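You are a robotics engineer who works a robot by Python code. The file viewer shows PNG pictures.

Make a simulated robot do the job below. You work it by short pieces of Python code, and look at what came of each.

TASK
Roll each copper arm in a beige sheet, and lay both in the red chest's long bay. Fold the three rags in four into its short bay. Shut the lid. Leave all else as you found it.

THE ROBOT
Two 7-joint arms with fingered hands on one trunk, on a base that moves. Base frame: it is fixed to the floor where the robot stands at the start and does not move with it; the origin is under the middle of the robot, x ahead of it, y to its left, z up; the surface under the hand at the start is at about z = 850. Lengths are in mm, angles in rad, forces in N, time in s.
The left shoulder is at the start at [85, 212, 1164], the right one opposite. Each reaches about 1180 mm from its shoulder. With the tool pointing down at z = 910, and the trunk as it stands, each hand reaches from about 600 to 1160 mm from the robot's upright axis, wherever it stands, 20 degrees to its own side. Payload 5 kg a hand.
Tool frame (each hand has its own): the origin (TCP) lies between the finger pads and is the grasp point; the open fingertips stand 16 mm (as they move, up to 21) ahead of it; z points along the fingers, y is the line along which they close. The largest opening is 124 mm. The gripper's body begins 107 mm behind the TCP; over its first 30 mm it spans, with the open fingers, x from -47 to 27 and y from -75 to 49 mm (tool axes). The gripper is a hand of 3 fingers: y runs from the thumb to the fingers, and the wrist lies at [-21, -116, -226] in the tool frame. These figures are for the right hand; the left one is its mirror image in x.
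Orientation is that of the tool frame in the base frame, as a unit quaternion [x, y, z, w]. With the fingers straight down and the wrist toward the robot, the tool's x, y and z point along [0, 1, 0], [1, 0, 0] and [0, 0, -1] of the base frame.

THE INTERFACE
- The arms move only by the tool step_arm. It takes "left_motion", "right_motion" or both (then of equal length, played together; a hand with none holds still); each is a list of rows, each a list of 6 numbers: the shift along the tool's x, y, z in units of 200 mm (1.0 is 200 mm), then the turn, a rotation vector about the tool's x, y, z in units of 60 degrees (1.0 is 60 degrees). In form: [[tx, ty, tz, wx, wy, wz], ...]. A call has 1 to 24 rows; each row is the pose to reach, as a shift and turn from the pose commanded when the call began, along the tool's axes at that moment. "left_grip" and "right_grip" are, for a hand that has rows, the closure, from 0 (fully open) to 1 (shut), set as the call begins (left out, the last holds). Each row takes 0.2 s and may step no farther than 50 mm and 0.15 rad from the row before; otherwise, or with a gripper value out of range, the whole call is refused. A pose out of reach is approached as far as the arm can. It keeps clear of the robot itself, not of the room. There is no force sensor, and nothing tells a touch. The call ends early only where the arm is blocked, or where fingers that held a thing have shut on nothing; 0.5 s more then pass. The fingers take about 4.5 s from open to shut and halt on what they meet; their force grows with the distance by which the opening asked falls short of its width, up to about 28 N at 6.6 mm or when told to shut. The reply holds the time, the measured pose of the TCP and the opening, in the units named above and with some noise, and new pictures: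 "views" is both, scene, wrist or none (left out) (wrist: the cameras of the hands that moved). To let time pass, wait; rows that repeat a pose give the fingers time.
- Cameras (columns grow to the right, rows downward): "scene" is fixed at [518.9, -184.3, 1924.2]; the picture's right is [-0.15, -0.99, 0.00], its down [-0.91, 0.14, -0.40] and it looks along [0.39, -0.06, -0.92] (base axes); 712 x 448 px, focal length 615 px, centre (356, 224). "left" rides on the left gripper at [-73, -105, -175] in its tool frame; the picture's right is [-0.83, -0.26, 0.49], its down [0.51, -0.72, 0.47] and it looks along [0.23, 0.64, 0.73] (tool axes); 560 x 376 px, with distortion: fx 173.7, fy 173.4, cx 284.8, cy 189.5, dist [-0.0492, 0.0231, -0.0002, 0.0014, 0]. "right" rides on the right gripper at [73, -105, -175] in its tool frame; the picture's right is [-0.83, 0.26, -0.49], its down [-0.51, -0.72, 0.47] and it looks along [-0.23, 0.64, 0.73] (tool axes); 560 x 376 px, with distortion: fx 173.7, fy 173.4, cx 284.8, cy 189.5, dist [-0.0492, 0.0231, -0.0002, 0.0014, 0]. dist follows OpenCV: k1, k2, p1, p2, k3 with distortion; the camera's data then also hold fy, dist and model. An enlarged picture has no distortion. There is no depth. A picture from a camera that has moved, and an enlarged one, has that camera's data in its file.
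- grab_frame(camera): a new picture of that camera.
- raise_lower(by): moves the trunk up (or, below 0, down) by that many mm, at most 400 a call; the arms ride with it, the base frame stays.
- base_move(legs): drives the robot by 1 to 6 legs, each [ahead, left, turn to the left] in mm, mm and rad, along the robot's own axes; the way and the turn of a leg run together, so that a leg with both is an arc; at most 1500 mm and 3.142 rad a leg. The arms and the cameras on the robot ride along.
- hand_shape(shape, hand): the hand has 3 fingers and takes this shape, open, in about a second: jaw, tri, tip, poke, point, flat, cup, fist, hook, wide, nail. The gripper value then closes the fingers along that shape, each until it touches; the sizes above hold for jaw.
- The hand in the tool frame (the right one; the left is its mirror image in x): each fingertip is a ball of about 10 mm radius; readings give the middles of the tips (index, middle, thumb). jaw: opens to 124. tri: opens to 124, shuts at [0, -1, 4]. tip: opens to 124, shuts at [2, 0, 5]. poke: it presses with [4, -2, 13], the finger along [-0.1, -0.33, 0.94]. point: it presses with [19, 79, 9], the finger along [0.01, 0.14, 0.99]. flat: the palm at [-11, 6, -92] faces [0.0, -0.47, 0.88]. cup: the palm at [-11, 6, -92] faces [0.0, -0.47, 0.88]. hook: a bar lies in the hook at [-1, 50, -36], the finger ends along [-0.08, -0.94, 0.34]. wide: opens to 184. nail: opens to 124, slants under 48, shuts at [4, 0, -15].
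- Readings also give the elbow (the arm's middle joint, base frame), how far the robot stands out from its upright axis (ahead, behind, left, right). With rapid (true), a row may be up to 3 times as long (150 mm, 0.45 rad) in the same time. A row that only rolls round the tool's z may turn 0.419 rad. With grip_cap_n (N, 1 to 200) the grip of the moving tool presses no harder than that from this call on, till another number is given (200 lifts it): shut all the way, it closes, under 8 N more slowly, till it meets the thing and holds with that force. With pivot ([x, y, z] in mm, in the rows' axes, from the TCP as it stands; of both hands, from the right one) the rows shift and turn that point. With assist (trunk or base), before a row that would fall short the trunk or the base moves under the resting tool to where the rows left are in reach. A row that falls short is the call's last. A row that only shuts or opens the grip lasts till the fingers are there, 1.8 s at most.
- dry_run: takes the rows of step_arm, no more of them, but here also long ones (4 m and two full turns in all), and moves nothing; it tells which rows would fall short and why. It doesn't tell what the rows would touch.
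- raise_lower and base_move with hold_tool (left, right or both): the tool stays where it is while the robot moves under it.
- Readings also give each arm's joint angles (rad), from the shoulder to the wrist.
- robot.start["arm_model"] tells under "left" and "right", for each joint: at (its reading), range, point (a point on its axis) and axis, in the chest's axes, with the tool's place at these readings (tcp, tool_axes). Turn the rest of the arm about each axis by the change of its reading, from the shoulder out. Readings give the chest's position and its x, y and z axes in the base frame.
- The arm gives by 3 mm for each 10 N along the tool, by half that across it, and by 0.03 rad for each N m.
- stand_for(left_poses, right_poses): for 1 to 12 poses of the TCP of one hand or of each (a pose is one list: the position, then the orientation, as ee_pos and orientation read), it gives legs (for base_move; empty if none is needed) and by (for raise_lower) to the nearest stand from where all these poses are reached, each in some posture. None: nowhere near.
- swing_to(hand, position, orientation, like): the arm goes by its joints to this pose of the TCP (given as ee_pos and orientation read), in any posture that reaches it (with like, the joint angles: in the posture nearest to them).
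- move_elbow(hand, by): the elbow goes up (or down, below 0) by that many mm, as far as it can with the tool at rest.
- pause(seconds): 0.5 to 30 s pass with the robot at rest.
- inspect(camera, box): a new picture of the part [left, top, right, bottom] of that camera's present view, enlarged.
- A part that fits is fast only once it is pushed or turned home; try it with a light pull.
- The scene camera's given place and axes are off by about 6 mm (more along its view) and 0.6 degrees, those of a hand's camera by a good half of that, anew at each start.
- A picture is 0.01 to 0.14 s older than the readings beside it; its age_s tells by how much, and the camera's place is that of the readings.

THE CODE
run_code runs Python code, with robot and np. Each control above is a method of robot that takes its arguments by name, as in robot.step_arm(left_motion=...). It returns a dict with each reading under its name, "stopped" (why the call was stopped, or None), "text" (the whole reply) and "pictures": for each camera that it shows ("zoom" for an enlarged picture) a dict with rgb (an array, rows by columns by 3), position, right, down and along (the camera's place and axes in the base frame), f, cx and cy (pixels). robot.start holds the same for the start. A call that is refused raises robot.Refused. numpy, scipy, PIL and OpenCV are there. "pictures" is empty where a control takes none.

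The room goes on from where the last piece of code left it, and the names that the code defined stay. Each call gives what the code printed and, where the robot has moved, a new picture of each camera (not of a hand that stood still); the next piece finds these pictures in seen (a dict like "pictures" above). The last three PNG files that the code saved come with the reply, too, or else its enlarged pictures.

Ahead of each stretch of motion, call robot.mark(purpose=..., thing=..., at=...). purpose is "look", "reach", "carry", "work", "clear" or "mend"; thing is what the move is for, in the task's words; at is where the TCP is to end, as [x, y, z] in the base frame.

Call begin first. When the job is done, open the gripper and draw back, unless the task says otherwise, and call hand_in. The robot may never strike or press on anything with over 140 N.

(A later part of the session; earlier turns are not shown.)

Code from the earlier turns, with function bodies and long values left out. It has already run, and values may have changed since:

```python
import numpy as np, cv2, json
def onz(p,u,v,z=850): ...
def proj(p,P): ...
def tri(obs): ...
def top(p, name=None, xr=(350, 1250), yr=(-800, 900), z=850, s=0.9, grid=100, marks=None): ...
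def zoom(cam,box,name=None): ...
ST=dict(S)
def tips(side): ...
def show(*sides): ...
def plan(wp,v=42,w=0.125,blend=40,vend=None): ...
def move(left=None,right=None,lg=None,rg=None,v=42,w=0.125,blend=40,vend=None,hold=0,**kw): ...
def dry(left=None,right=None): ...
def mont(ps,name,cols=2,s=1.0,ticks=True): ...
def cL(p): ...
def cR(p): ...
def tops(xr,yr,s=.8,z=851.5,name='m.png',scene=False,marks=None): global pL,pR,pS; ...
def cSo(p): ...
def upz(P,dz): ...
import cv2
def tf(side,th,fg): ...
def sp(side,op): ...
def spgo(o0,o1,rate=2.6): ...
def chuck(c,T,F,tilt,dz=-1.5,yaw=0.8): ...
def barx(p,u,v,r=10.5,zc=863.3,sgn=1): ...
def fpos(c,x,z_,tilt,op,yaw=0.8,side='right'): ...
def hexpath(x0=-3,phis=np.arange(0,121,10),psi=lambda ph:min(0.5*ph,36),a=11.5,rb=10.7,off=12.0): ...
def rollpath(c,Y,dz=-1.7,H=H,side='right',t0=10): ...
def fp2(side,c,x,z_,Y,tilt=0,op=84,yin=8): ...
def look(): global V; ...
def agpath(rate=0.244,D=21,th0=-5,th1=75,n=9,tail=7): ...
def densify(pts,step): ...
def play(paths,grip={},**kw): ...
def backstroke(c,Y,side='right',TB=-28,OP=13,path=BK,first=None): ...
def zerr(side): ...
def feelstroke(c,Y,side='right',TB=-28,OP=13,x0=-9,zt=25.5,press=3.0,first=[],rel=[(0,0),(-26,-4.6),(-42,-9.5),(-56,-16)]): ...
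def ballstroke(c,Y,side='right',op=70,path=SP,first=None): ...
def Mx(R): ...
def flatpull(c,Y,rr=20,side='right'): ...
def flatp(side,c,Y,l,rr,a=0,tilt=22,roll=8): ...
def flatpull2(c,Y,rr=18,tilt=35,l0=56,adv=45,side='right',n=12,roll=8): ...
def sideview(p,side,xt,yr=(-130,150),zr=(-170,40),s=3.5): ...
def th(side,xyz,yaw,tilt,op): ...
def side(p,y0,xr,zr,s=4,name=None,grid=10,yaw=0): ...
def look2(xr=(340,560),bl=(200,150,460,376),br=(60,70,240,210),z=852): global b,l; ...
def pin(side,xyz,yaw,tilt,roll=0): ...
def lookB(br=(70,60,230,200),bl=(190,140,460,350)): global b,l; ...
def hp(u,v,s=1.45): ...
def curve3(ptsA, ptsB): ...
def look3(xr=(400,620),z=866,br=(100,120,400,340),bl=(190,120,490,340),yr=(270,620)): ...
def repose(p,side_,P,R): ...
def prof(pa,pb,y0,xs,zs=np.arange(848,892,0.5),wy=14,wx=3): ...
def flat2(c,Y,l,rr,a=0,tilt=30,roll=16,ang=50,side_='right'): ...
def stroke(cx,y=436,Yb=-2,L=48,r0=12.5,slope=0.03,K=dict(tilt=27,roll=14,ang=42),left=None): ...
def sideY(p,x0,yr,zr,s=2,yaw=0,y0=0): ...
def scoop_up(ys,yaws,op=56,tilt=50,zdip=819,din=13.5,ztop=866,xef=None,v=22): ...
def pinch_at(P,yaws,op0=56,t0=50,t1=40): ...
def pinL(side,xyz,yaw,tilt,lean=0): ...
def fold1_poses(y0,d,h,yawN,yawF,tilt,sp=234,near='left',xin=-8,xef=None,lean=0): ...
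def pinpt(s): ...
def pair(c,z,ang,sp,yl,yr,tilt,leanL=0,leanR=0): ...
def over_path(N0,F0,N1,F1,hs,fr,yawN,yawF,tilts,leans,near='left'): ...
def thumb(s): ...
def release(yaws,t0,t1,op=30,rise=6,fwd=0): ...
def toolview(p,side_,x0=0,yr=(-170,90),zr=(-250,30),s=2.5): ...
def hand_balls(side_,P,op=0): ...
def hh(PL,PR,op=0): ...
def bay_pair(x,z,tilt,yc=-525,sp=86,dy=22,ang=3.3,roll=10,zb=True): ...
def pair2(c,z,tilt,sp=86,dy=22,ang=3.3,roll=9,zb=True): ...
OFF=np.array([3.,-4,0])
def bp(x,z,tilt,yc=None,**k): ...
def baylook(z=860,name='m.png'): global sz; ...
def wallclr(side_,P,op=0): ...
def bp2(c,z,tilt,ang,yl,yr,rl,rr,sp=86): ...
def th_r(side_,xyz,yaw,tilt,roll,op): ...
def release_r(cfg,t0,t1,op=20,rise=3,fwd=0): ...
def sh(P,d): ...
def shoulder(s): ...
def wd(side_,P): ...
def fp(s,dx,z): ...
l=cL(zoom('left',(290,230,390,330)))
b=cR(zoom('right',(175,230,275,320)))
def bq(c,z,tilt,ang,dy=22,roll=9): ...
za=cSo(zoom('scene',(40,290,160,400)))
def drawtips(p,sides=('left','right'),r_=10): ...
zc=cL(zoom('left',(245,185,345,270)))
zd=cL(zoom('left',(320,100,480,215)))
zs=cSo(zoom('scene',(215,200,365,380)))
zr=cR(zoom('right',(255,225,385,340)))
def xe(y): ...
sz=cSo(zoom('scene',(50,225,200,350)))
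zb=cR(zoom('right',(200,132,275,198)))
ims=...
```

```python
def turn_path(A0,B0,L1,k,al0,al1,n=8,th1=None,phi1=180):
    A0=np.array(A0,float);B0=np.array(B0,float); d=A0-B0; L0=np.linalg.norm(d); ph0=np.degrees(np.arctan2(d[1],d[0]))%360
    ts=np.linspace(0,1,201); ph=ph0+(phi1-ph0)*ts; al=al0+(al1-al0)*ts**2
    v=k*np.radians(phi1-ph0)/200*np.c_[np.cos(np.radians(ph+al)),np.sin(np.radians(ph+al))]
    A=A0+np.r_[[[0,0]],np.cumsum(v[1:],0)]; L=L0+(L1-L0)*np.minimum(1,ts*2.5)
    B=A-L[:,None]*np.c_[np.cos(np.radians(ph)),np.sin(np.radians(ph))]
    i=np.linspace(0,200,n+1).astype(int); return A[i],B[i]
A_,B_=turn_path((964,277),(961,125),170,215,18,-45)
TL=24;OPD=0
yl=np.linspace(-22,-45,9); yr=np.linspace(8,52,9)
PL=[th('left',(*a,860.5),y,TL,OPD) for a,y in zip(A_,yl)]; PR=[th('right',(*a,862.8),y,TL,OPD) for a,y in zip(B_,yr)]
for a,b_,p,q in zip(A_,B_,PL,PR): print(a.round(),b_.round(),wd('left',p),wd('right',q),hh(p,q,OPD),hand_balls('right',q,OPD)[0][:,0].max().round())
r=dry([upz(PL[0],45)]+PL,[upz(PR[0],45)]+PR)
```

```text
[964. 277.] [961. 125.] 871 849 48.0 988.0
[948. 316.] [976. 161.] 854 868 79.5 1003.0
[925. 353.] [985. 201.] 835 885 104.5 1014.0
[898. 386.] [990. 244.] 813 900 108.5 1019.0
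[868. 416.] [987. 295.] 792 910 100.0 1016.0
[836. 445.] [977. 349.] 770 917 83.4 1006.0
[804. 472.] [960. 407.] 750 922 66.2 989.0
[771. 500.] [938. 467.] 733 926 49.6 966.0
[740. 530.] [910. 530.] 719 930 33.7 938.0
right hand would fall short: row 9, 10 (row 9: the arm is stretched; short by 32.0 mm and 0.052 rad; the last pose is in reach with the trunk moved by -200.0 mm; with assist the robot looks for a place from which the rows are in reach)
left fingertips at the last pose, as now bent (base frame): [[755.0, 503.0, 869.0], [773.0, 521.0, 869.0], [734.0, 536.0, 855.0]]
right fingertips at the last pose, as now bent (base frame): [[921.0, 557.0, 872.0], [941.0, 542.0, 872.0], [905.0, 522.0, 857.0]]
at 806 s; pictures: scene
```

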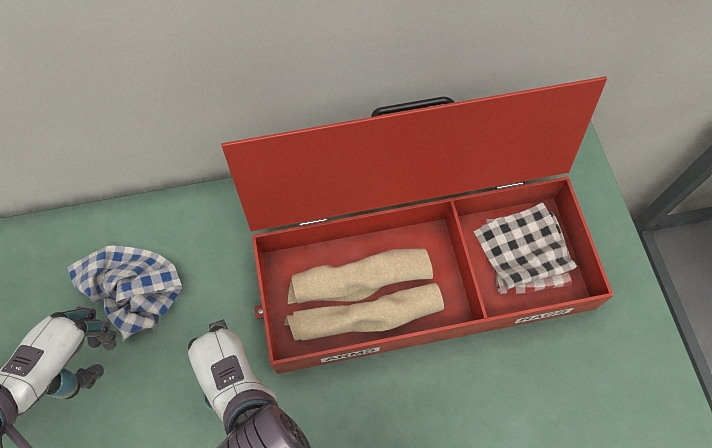

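```python
B_=np.array([(936,106),(962,160),(974,215),(970,275),(953,335),(927,393),(900,447),(878,497)],float)
ph=np.radians([80.7,93,107,123,140,156,170,180]); L=np.array([173.3,188,202,212,213,213,213,213])
A_=B_+L[:,None]*np.c_[np.cos(ph),np.sin(ph)]
OPD=20
yl=np.linspace(-22,-45,8); yr=[32,27,25,28,34,40,46,50]; tr=[22,27,31,32,32,32,32,32]; tl=[27,26,25,24,24,24,24,24]
PL=[th('left',(*a,860.5),y,t,OPD) for a,y,t in zip(A_,yl,tl)]; PR=[th('right',(*a,862.8),y,t,OPD) for a,y,t in zip(B_,yr,tr)]
for a,b_,p,q in zip(A_,B_,PL,PR): print(a.round(),b_.round(),wd('left',p),wd('right',q),hh(p,q,OPD),hand_balls('right',q,OPD)[0][:,0].max().round())
print(wallclr('right',PR[0],20))
r=dry([upz(PL[0],45)]+PL,[upz(PR[0],45)]+PR)
```

```text
[964. 277.] [936. 106.] 873 871 96.8 980.0
[952. 348.] [962. 160.] 860 876 112.7 1002.0
[915. 408.] [974. 215.] 831 879 128.5 1013.0
[855. 453.] [970. 275.] 784 884 140.7 1009.0
[790. 472.] [953. 335.] 732 885 114.1 991.0
[732. 480.] [927. 393.] 688 882 79.2 964.0
[690. 484.] [900. 447.] 659 881 52.3 936.0
[665. 497.] [878. 497.] 647 882 34.8 913.0
{'front': 101, 'back': 119, 'right': 608, 'div': 395, 'lid': -29, 'zmin': 850}
every row is in reach
left fingertips at the last pose, as now bent (base frame): [[687.0, 464.0, 873.0], [704.0, 482.0, 873.0], [666.0, 497.0, 859.0]]
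right fingertips at the last pose, as now bent (base frame): [[895.0, 529.0, 880.0], [913.0, 514.0, 881.0], [878.0, 497.0, 861.0]]
at 806 s; pictures: scene
```

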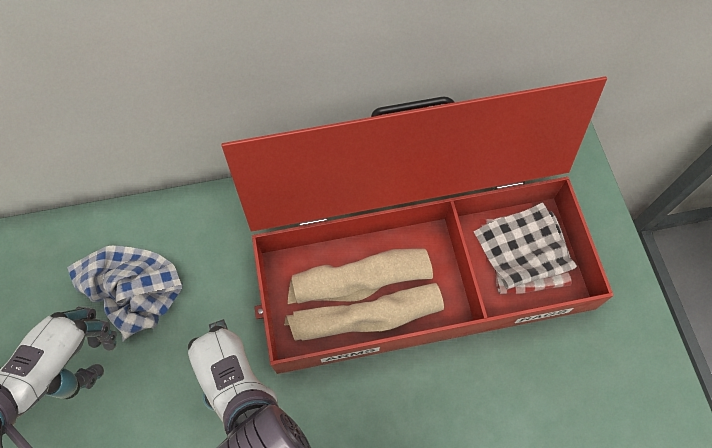

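```python
robot.mark(purpose='reach',thing='blue rag',at=[964,277,861])
move([sh(PL[0],(-40,-15,85)),upz(PL[0],26)],[sh(PR[0],(-40,-15,90)),upz(PR[0],32)])
show()
print(zerr('left'),zerr('right'))
lookB(br=(170,130,370,300),bl=(190,130,390,300))
sz=cSo(zoom('scene',(50,225,200,350)))
mk=[A_[0],B_[0]]
mont([top(l,None,xr=(880,1020),yr=(60,320),z=853,s=3,grid=20,marks=mk),top(b,None,xr=(880,1020),yr=(60,320),z=869,s=3,grid=20,marks=mk),top(l,None,xr=(880,1020),yr=(60,320),z=869,s=3,grid=20,marks=mk),top(b,None,xr=(880,1020),yr=(60,320),z=853,s=3,grid=20,marks=mk)],'m.png')
```

```text
left pos [980.5 269.4 895.9] ytr [-22.2  26.7   0.1] err [ 0.7 -1.5 -2. ] open 20.0 tips [[995.6, 253.7, 900.7], [1004.8, 276.3, 899.9], [964.2, 276.5, 883.1]]
right pos [951.5 115.3 903. ] ytr [31.9 21.9 -0.1] err [ 0.5 -0.4 -1.7] open 19.4 tips [[964.6, 133.4, 905.2], [976.9, 113.9, 905.4], [936.7, 105.1, 891.7]]
-2.003182925550732 -1.6834654483740223
at 809 s; pictures: scene, right, left, h.png, m.png
```

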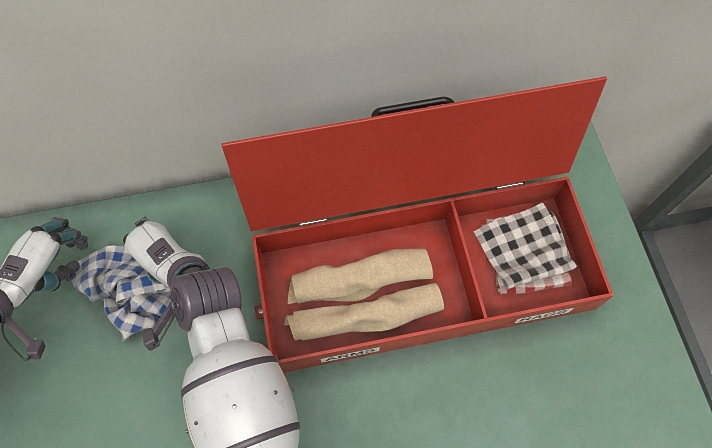

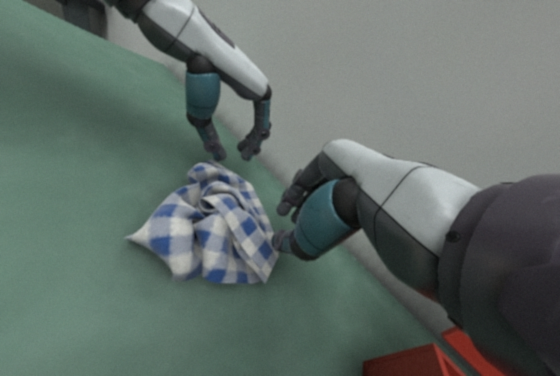

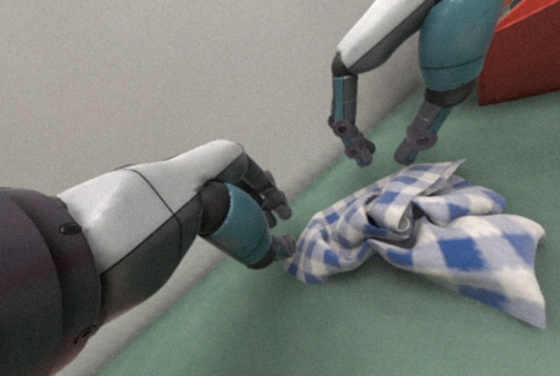

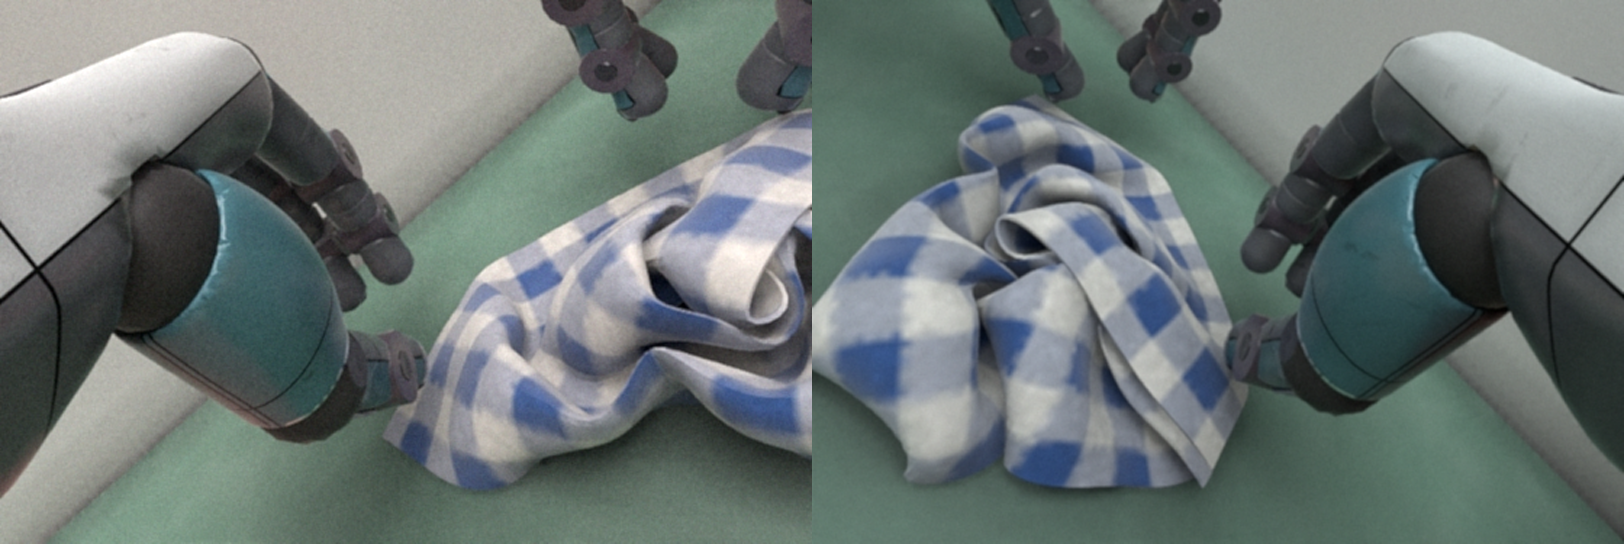

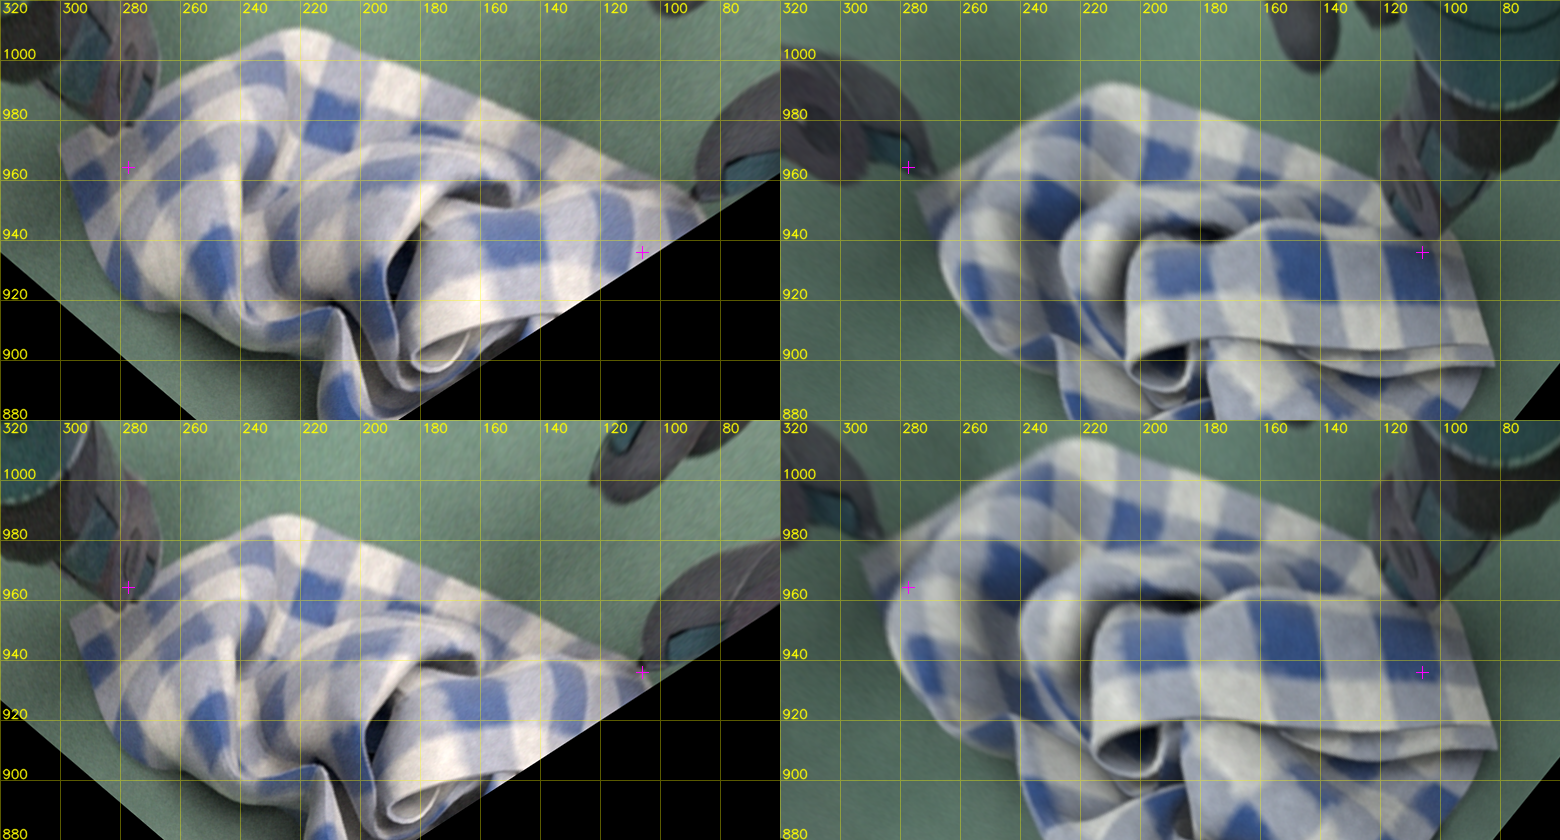

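```python
A_[0]=(965,283); B_[0]=(935,108)
robot.mark(purpose='work',thing='blue rag',at=[965,283,861])
move([th('left',(*A_[0],863),yl[0],tl[0],OPD)],[th('right',(*B_[0],865),yr[0],tr[0],OPD)],v=14)
show(); print(zerr('left'),zerr('right'))
lookB(br=(170,130,370,300),bl=(230,130,490,320))
```

```text
left pos [980.5 275.6 874.8] ytr [-22.2  26.7   0.1] err [-0.3 -1.3  0.4] open 20.2 tips [[995.6, 259.9, 879.6], [1004.8, 282.5, 878.8], [965.6, 281.5, 864.2]]
right pos [949.9 118.2 876.4] ytr [31.9 21.9 -0.1] err [-0.1  0.5  1.5] open 19.4 tips [[963.0, 136.3, 878.6], [975.3, 116.8, 878.8], [935.9, 109.5, 867.0]]
0.3968170744492454 1.5165345516259094
at 810 s; pictures: scene, right, left, h.png
```

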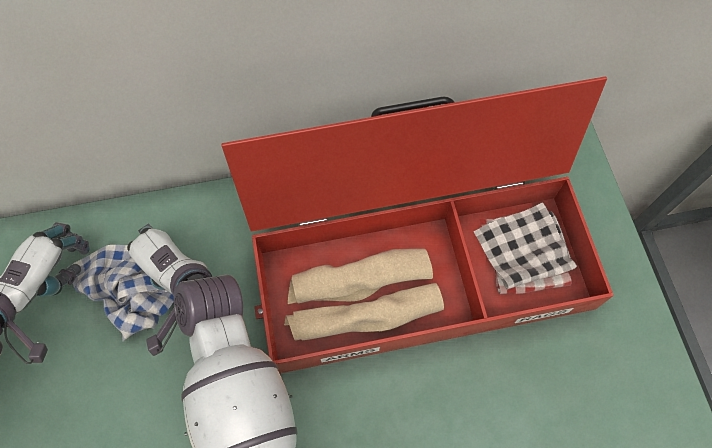

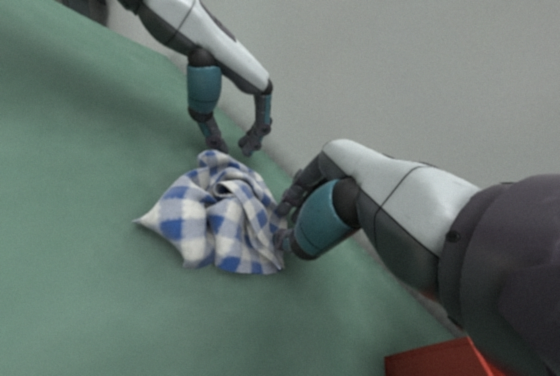

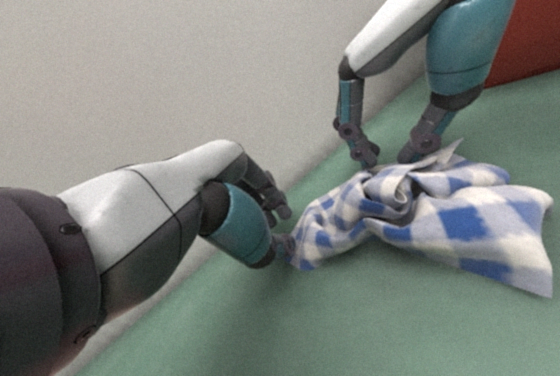

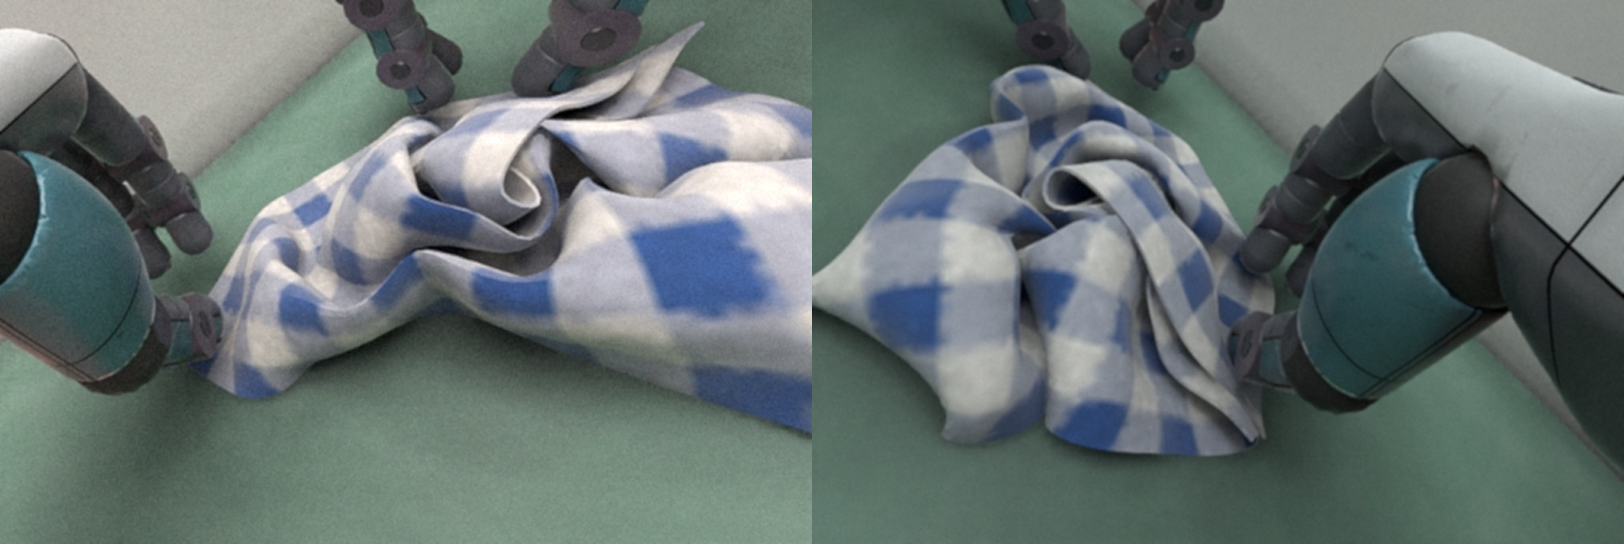

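```python
print(ST['left_fingertips'],ST['right_fingertips'])
A_[1]=(952,351)
zl_=np.linspace(862.5,861,8); zr_=np.linspace(864.5,863.5,8)
PL=[th('left',(*a,z),y,t,OPD) for a,y,t,z in zip(A_,yl,tl,zl_)]; PR=[th('right',(*a,z),y,t,OPD) for a,y,t,z in zip(B_,yr,tr,zr_)]
robot.mark(purpose='work',thing='blue rag',at=[665,497,861])
move(PL[1:4],PR[1:4],v=22,blend=30)
show(); print(zerr('left'),zerr('right'),ST['left_fingertips'],ST['right_fingertips'])
lookB(br=(100,110,370,340),bl=(220,110,520,340))
```

```text
[[-9.1, 19.9, 4.1], [15.3, 19.9, 4.9], [0.1, -19.0, 2.8]] [[8.1, 20.3, 5.1], [-14.9, 20.1, 5.0], [0.3, -18.7, 3.1]]
left pos [870.5 442.8 875.2] ytr [-31.8  24.2  -0.1] err [ 0.9 -1.   2.8] open 20.8 tips [[882.9, 424.7, 879.2], [895.7, 445.5, 878.3], [855.8, 451.3, 863.3]]
right pos [984.  282.3 879.6] ytr [27.8 32.2 -0.1] err [ 0.1 -0.4  2.7] open 20.8 tips [[997.7, 299.0, 885.5], [1008.5, 278.7, 885.7], [968.9, 275.5, 866.9]]
2.841816921183181 2.6924561333376005 [[-9.1, 19.9, 4.1], [15.3, 19.9, 4.9], [-0.2, -20.2, 4.4]] [[8.1, 20.3, 5.1], [-14.9, 20.1, 5.0], [1.4, -20.7, 2.5]]
at 813 s; pictures: scene, right, left, h.png
```

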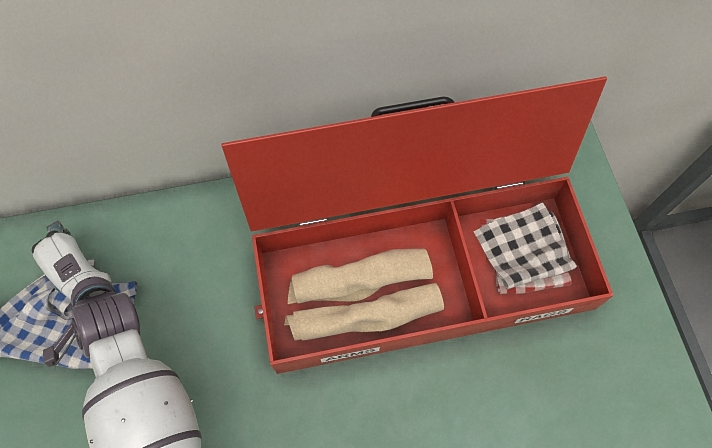

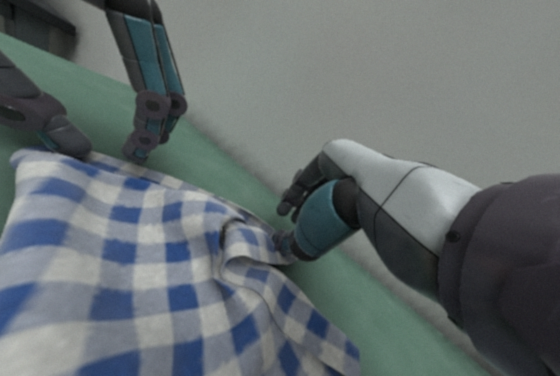

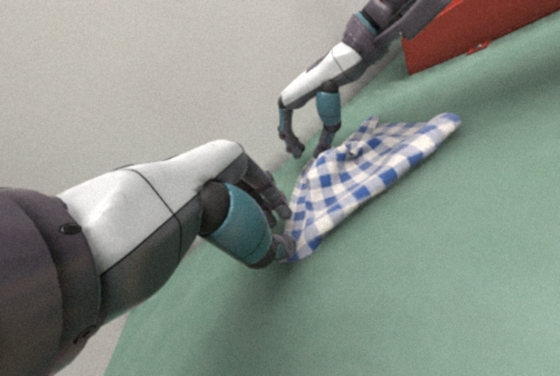

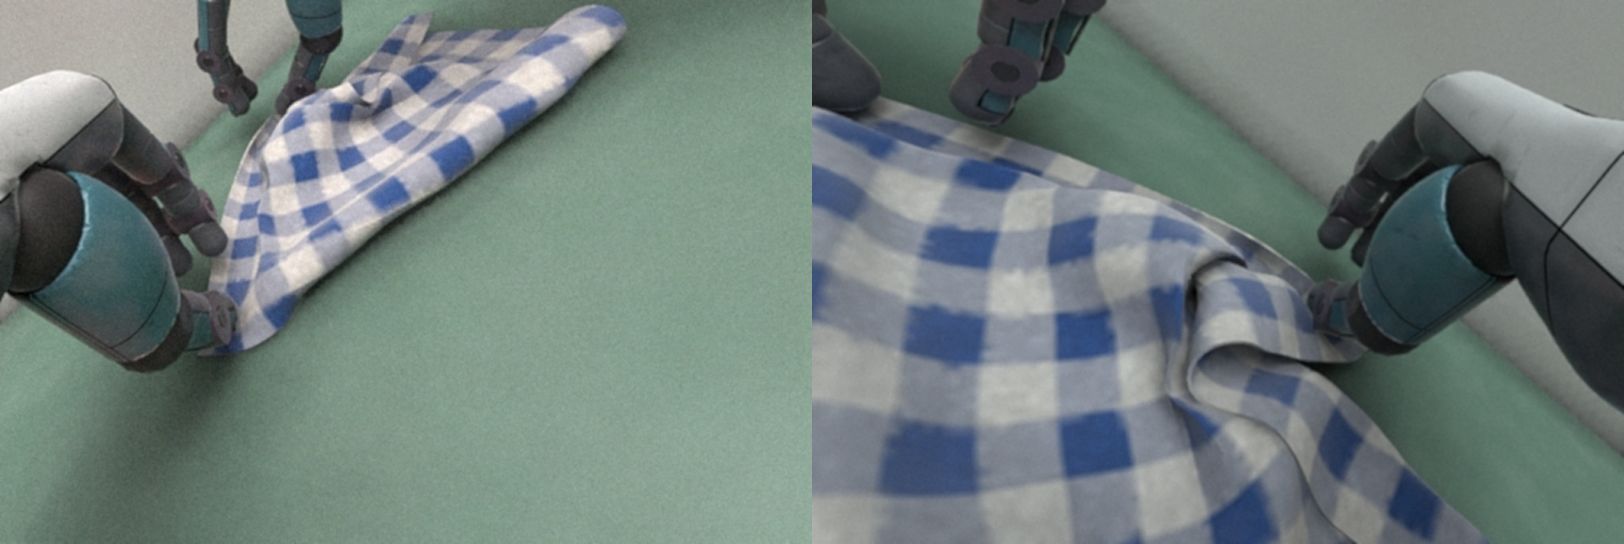

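```python
B2=np.array([(957,338),(935,398),(905,455),(878,505),(862,535)],float)
ph=np.radians([140,156,170,179,180]); A2=B2+213*np.c_[np.cos(ph),np.sin(ph)]
yl2=[-35,-39,-42,-45,-45]; yr2=[34,40,46,50,50]
PL2=[th('left',(*a,z),y,24,OPD) for a,y,z in zip(A2,yl2,[861.6,861.4,861.2,861,861])]; PR2=[th('right',(*a,864.2),y,32,OPD) for a,y in zip(B2,yr2)]
for a,b_,p,q in zip(A2,B2,PL2,PR2): print(a.round(),b_.round(),wd('left',p),wd('right',q),hh(p,q,OPD))
r=dry(PL2,PR2)
if 'every row' in r['text']:
    move(PL2,PR2,v=24,blend=30)
    show(); print(zerr('left'),zerr('right'))
    tops((560,1020),(150,620),s=1.6,z=853)
    lookB(br=(60,110,370,376),bl=(220,90,560,376))
```

```text
[794. 475.] [957. 338.] 738 891 114.2
[740. 485.] [935. 398.] 700 892 79.2
[695. 492.] [905. 455.] 667 889 52.5
[665. 509.] [878. 505.] 652 887 37.8
[649. 535.] [862. 535.] 645 882 34.9
every row is in reach
left fingertips at the last pose, as now bent (base frame): [[671.0, 502.0, 874.0], [688.0, 520.0, 874.0], [650.0, 535.0, 859.0]]
right fingertips at the last pose, as now bent (base frame): [[879.0, 567.0, 882.0], [897.0, 552.0, 882.0], [862.0, 535.0, 863.0]]
left pos [662.8 521.  874.2] ytr [-45.   24.1  -0.1] err [ 1.2 -1.8  2.7] open 20.8 tips [[670.8, 500.6, 878.1], [688.0, 517.9, 877.2], [648.9, 532.9, 862.5]]
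right pos [872.8 546.2 880.1] ytr [49.8 31.8 -0. ] err [ 0.8 -1.1  3.1] open 21.1 tips [[879.3, 566.9, 885.9], [896.9, 552.1, 886.1], [862.5, 533.3, 865.8]]
2.6989597783260706 3.06388470476611
at 816 s; pictures: scene, right, left, m.png, h.png
```

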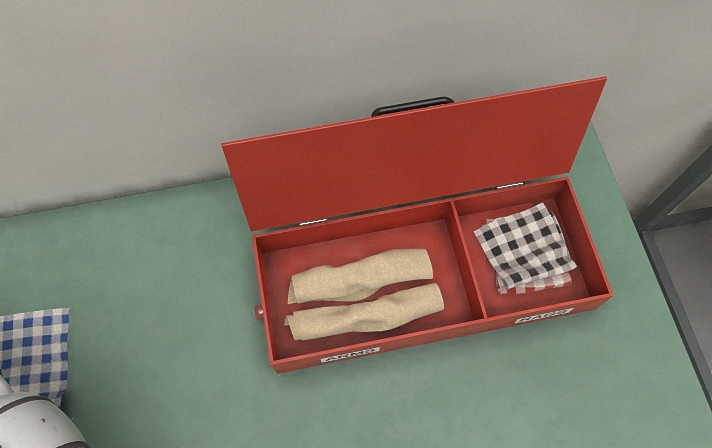

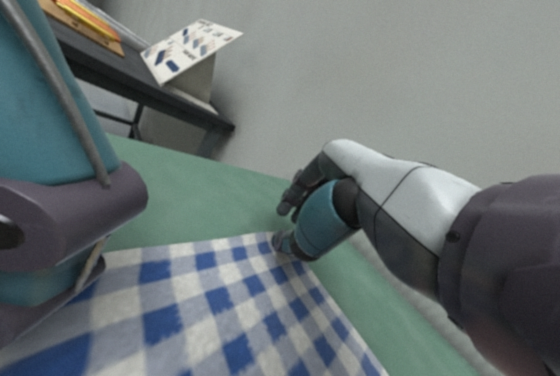

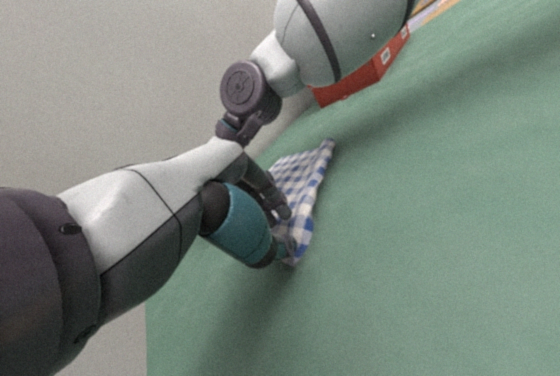

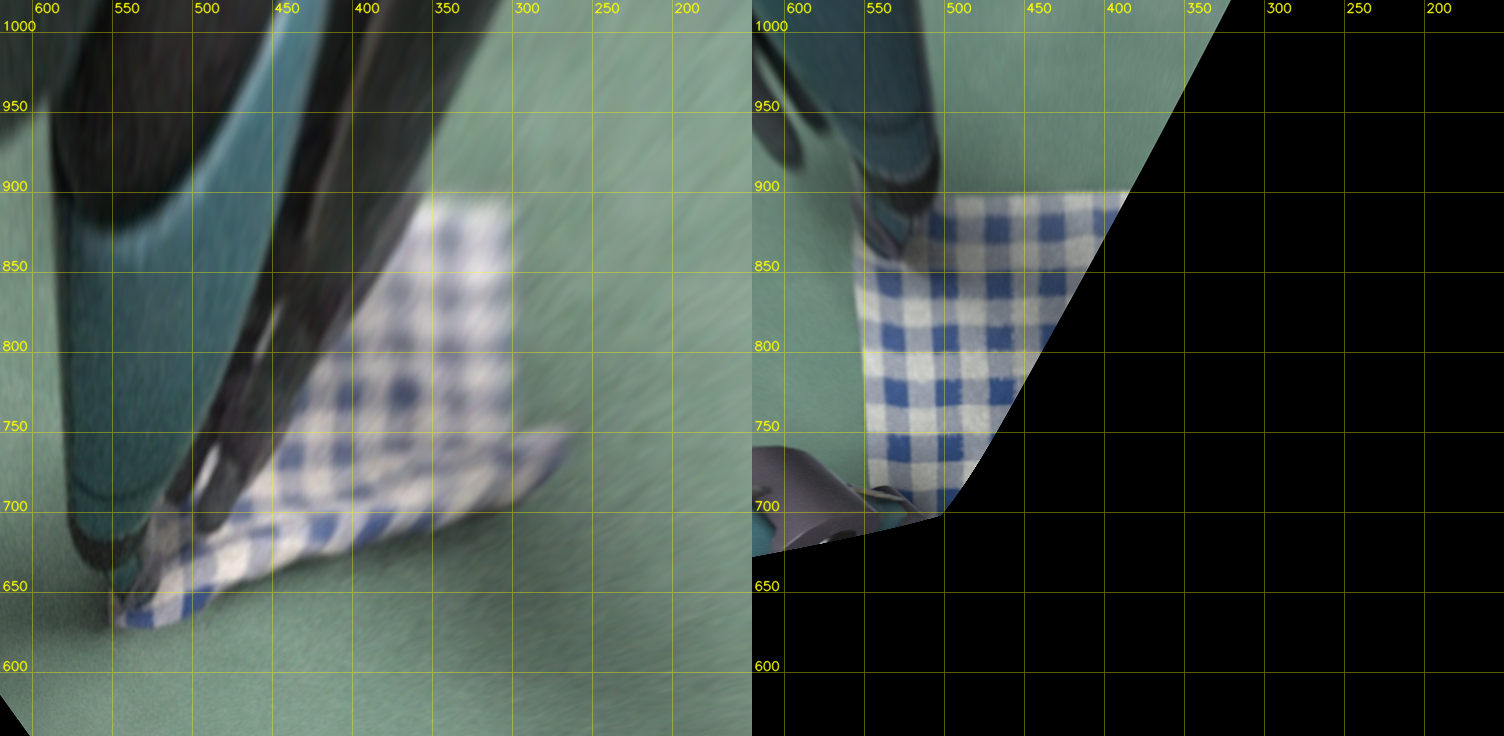

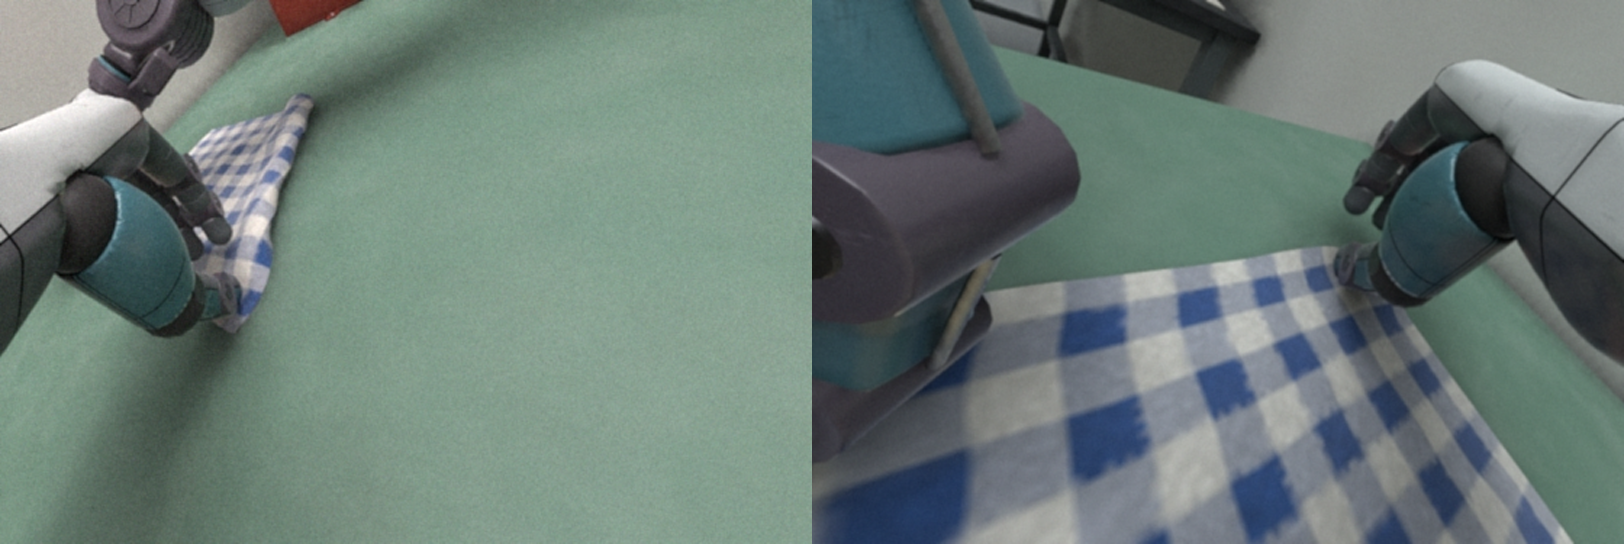

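```python
zl=cL(zoom('left',(255,190,345,280)))
pLf=cL(robot.grab_frame(camera='left')['pictures']['left']); pRf=cR(robot.grab_frame(camera='right')['pictures']['right'])
mont([top(zl,None,xr=(610,720),yr=(430,570),z=850,s=5,grid=20),zl],'m.png')
mont([top(pLf,None,xr=(350,1150),yr=(200,800),z=848,s=1,grid=50),top(pRf,None,xr=(350,1150),yr=(200,800),z=848,s=1,grid=50)],'m2.png')
```

```text
at 816 s; pictures: m.png, m2.png
```

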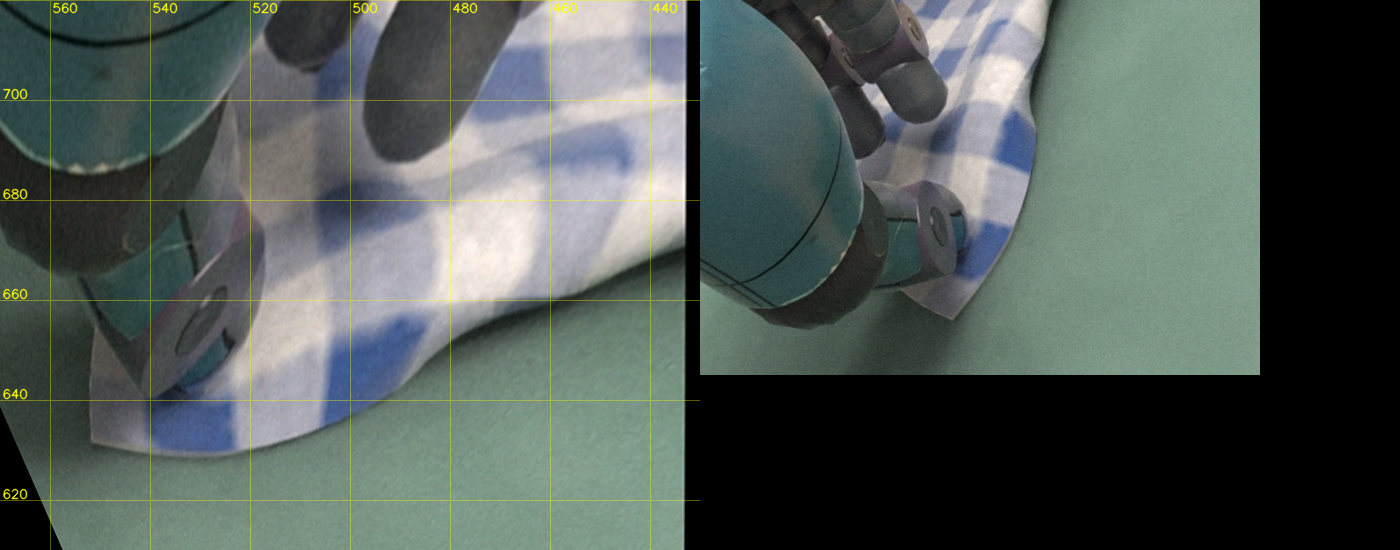

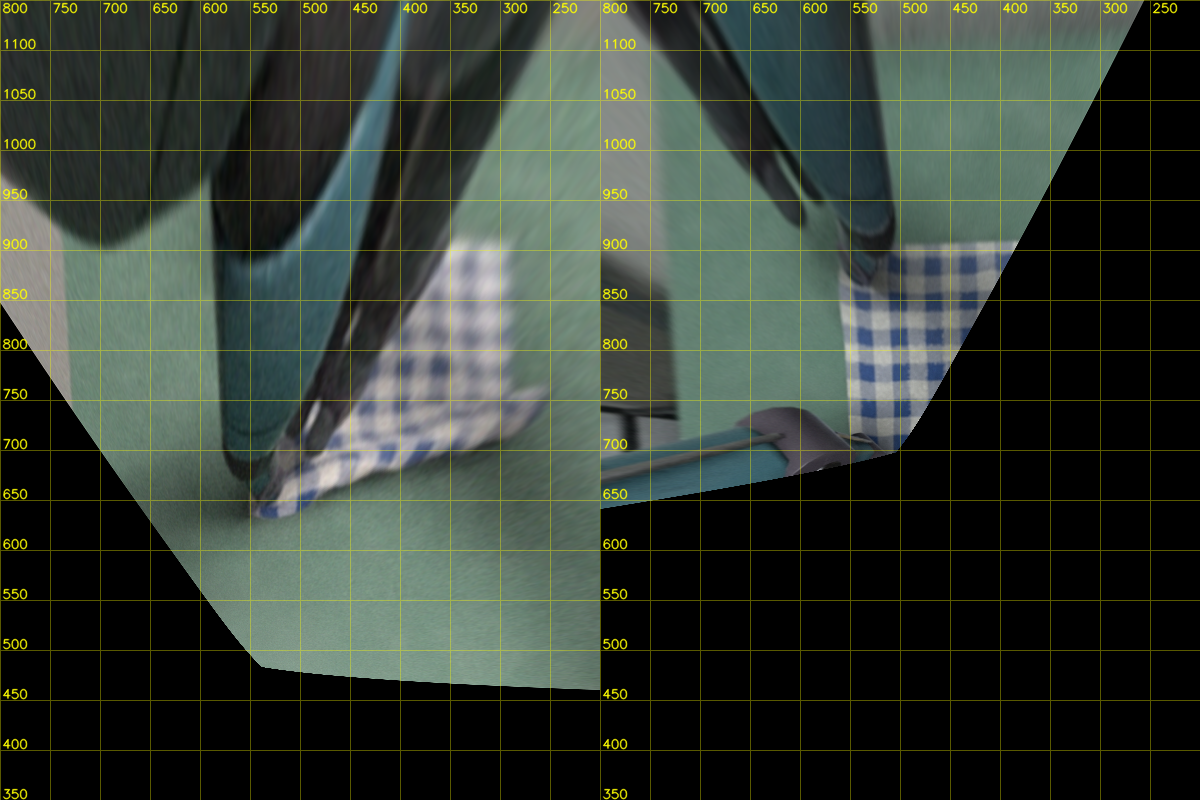

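```python
R0_=np.array([652,518.]); L0_=np.array([880,524.])
wl=[th('left',(649,538,893),-45,24,20),th('left',(700,630,905),-45,24,20),th('left',(810,630,905),-42,26,20),th('left',(878,530,893),-38,28,20),th('left',(*L0_,874),-38,28,20)]
wr=[th('right',(862,532,895),50,32,20),th('right',(800,430,912),48,30,20),th('right',(690,425,912),46,27,20),th('right',(652,512,895),45,24,20),th('right',(*R0_,876),45,24,20)]
pa=plan({'left':wl,'right':wr},38,0.125,40)
print([hh(p,q,20) for p,q in zip(pa['left'],pa['right'])],[wd('left',p) for p in wl],[wd('right',p) for p in wr])
r=dry(wl,wr)
```

```text
[39.1, 77.0, 115.8, 120.2, 113.7, 115.9, 138.2, 139.5, 80.6, 37.2, 23.1, 17.1] [633, 705, 793, 819, 825] [871, 777, 676, 685, 694]
every row is in reach
left fingertips at the last pose, as now bent (base frame): [[905.0, 494.0, 889.0], [920.0, 514.0, 889.0], [880.0, 523.0, 872.0]]
right fingertips at the last pose, as now bent (base frame): [[673.0, 550.0, 888.0], [690.0, 534.0, 889.0], [652.0, 517.0, 875.0]]
at 816 s; pictures: scene
```

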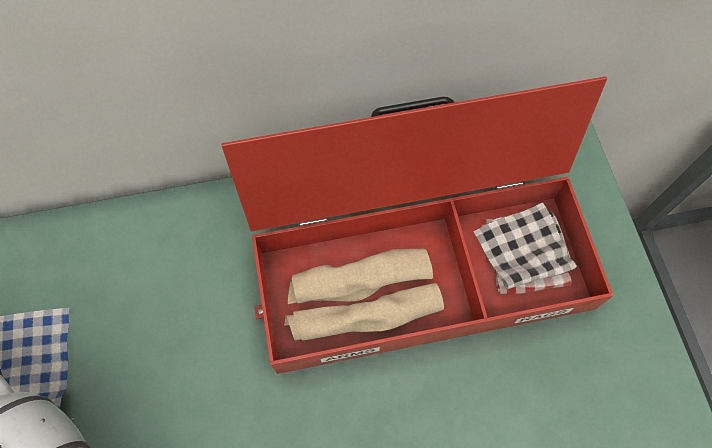

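```python
wl=[th('left',(649,538,893),-45,24,20),th('left',(700,630,905),-45,24,20),th('left',(810,630,905),-48,26,20),th('left',(878,530,893),-50,27,20),th('left',(*L0_,874),-50,27,20)]
pa=plan({'left':wl,'right':wr},38,0.125,40)
c=[hh(p,q,20) for p,q in zip(pa['left'],pa['right'])]; print(c,[wd('left',p) for p in wl])
r=dry(wl,wr)
if 'every row' in r['text'] and min(c)>25:
    robot.mark(purpose='reach',thing='blue rag',at=[652,518,863])
    move(wl,wr,v=38)
    show()
    lookB(br=(150,110,400,340),bl=(180,110,450,340))
    mont([top(l,None,xr=(780,930),yr=(440,600),z=851,s=4,grid=20,marks=[L0_]),top(b,None,xr=(600,750),yr=(440,600),z=851,s=4,grid=20,marks=[R0_])],'m.png')
```

```text
[39.1, 76.9, 115.8, 120.2, 113.4, 114.3, 135.2, 139.0, 106.2, 69.0, 53.4, 49.1] [633, 705, 810, 853, 859]
every row is in reach
left fingertips at the last pose, as now bent (base frame): [[898.0, 489.0, 889.0], [917.0, 506.0, 889.0], [880.0, 523.0, 872.0]]
right fingertips at the last pose, as now bent (base frame): [[673.0, 550.0, 888.0], [690.0, 534.0, 889.0], [652.0, 517.0, 875.0]]
left pos [892.3 510.8 884.2] ytr [-50.  27.   0.] err [ 1.2 -0.4 -1.2] open 20.8 tips [[898.3, 489.9, 889.1], [917.0, 505.6, 888.3], [880.8, 523.5, 870.8]]
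right pos [664.4 530.4 885. ] ytr [44.9 23.9 -0. ] err [ 0.2 -0.2 -1.5] open 18.9 tips [[673.1, 550.9, 888.0], [689.4, 534.6, 888.1], [651.6, 518.2, 873.8]]
at 820 s; pictures: scene, right, left, h.png, m.png
```

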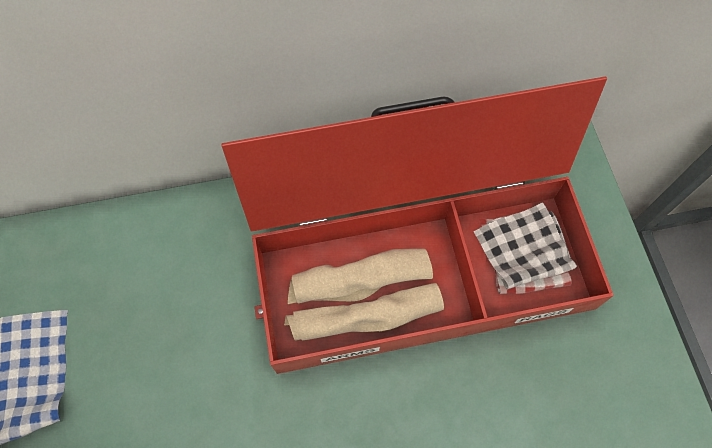

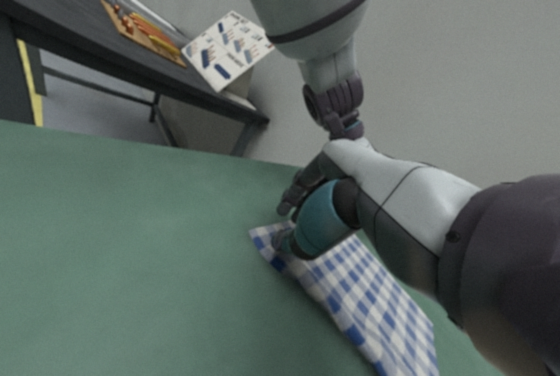

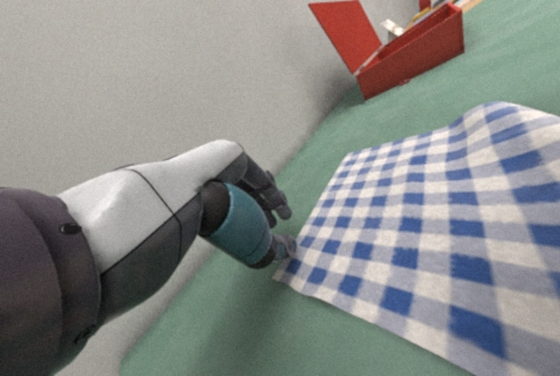

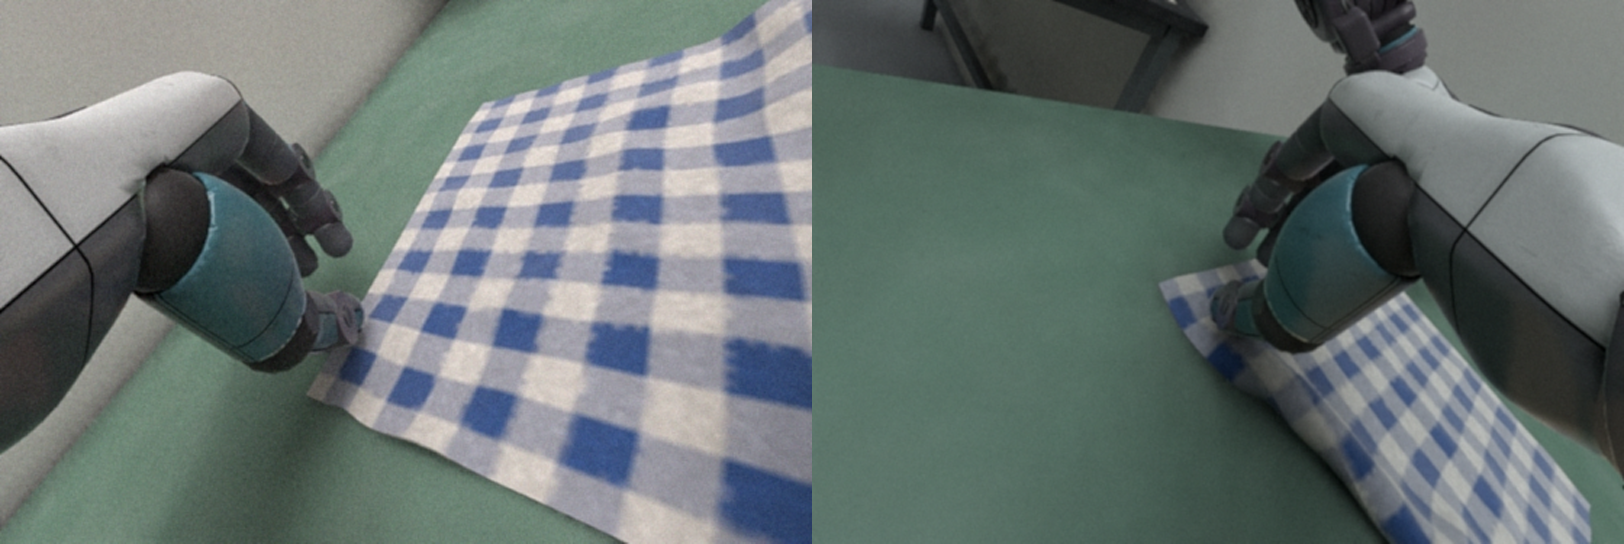

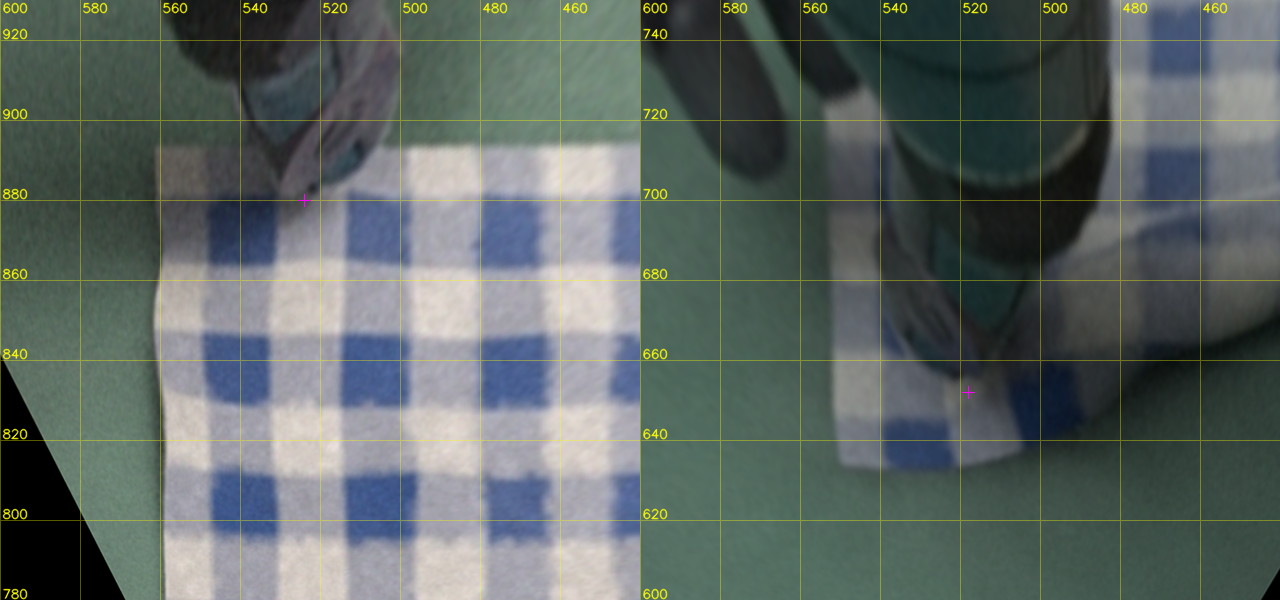

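```python
L0_=np.array([878,528.])
Rp=np.array([R0_,(627,524),(596,516),(563,498),(530,473),(497,445),(465,421),(436,410)],float)
ph=np.radians([182.5,196,212,229,245,259,269,273.15]); Lp=Rp-np.linspace(226.2,225,8)[:,None]*np.c_[np.cos(ph),np.sin(ph)]
yl=[-50,-46,-41,-35,-28,-21,-15,-12]; yr=[45,43,40,36,31,26,21,18]; tl=[27,27,27,27,28,29,30,31]; tr=[24,25,26,27,28,29,30,31]
zl_=[862.2,862,861.7,861.4,861.2,861,861,861]; zr_=[863.8,863.8,863.7,863.6,863.5,863.4,863.3,863.3]
PL=[th('left',(*a,z),y,t,20) for a,y,t,z in zip(Lp,yl,tl,zl_)]; PR=[th('right',(*a,z),y,t,20) for a,y,t,z in zip(Rp,yr,tr,zr_)]
for a,b_,p,q in zip(Lp,Rp,PL,PR): print(a.round(),b_.round(),wd('left',p),wd('right',q),hh(p,q,20))
r=dry(PL,PR)
if 'every row' in r['text']:
    robot.mark(purpose='work',thing='blue rag',at=[436,410,863])
    move(PL[:1],PR[:1],v=10)
    print(zerr('left'),zerr('right'),ST['left_fingertips'][2],ST['right_fingertips'][2])
```

```text
[878. 528.] [652. 518.] 861 698 50.1
[844. 586.] [627. 524.] 833 676 75.0
[788. 636.] [596. 516.] 784 644 108.3
[711. 668.] [563. 498.] 715 607 143.9
[625. 677.] [530. 473.] 631 568 155.3
[540. 666.] [497. 445.] 545 530 156.6
[469. 646.] [465. 421.] 472 498 141.1
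[424. 635.] [436. 410.] 433 476 123.6
every row is in reach
left fingertips at the last pose, as now bent (base frame): [[458.0, 619.0, 879.0], [463.0, 643.0, 878.0], [424.0, 635.0, 859.0]]
right fingertips at the last pose, as now bent (base frame): [[468.0, 429.0, 880.0], [476.0, 406.0, 880.0], [436.0, 410.0, 861.0]]
0.9968170744492681 1.898959778326116 [0.0, -18.2, 3.0] [0.4, -18.5, 3.2]
at 821 s; pictures: scene, right, left
```

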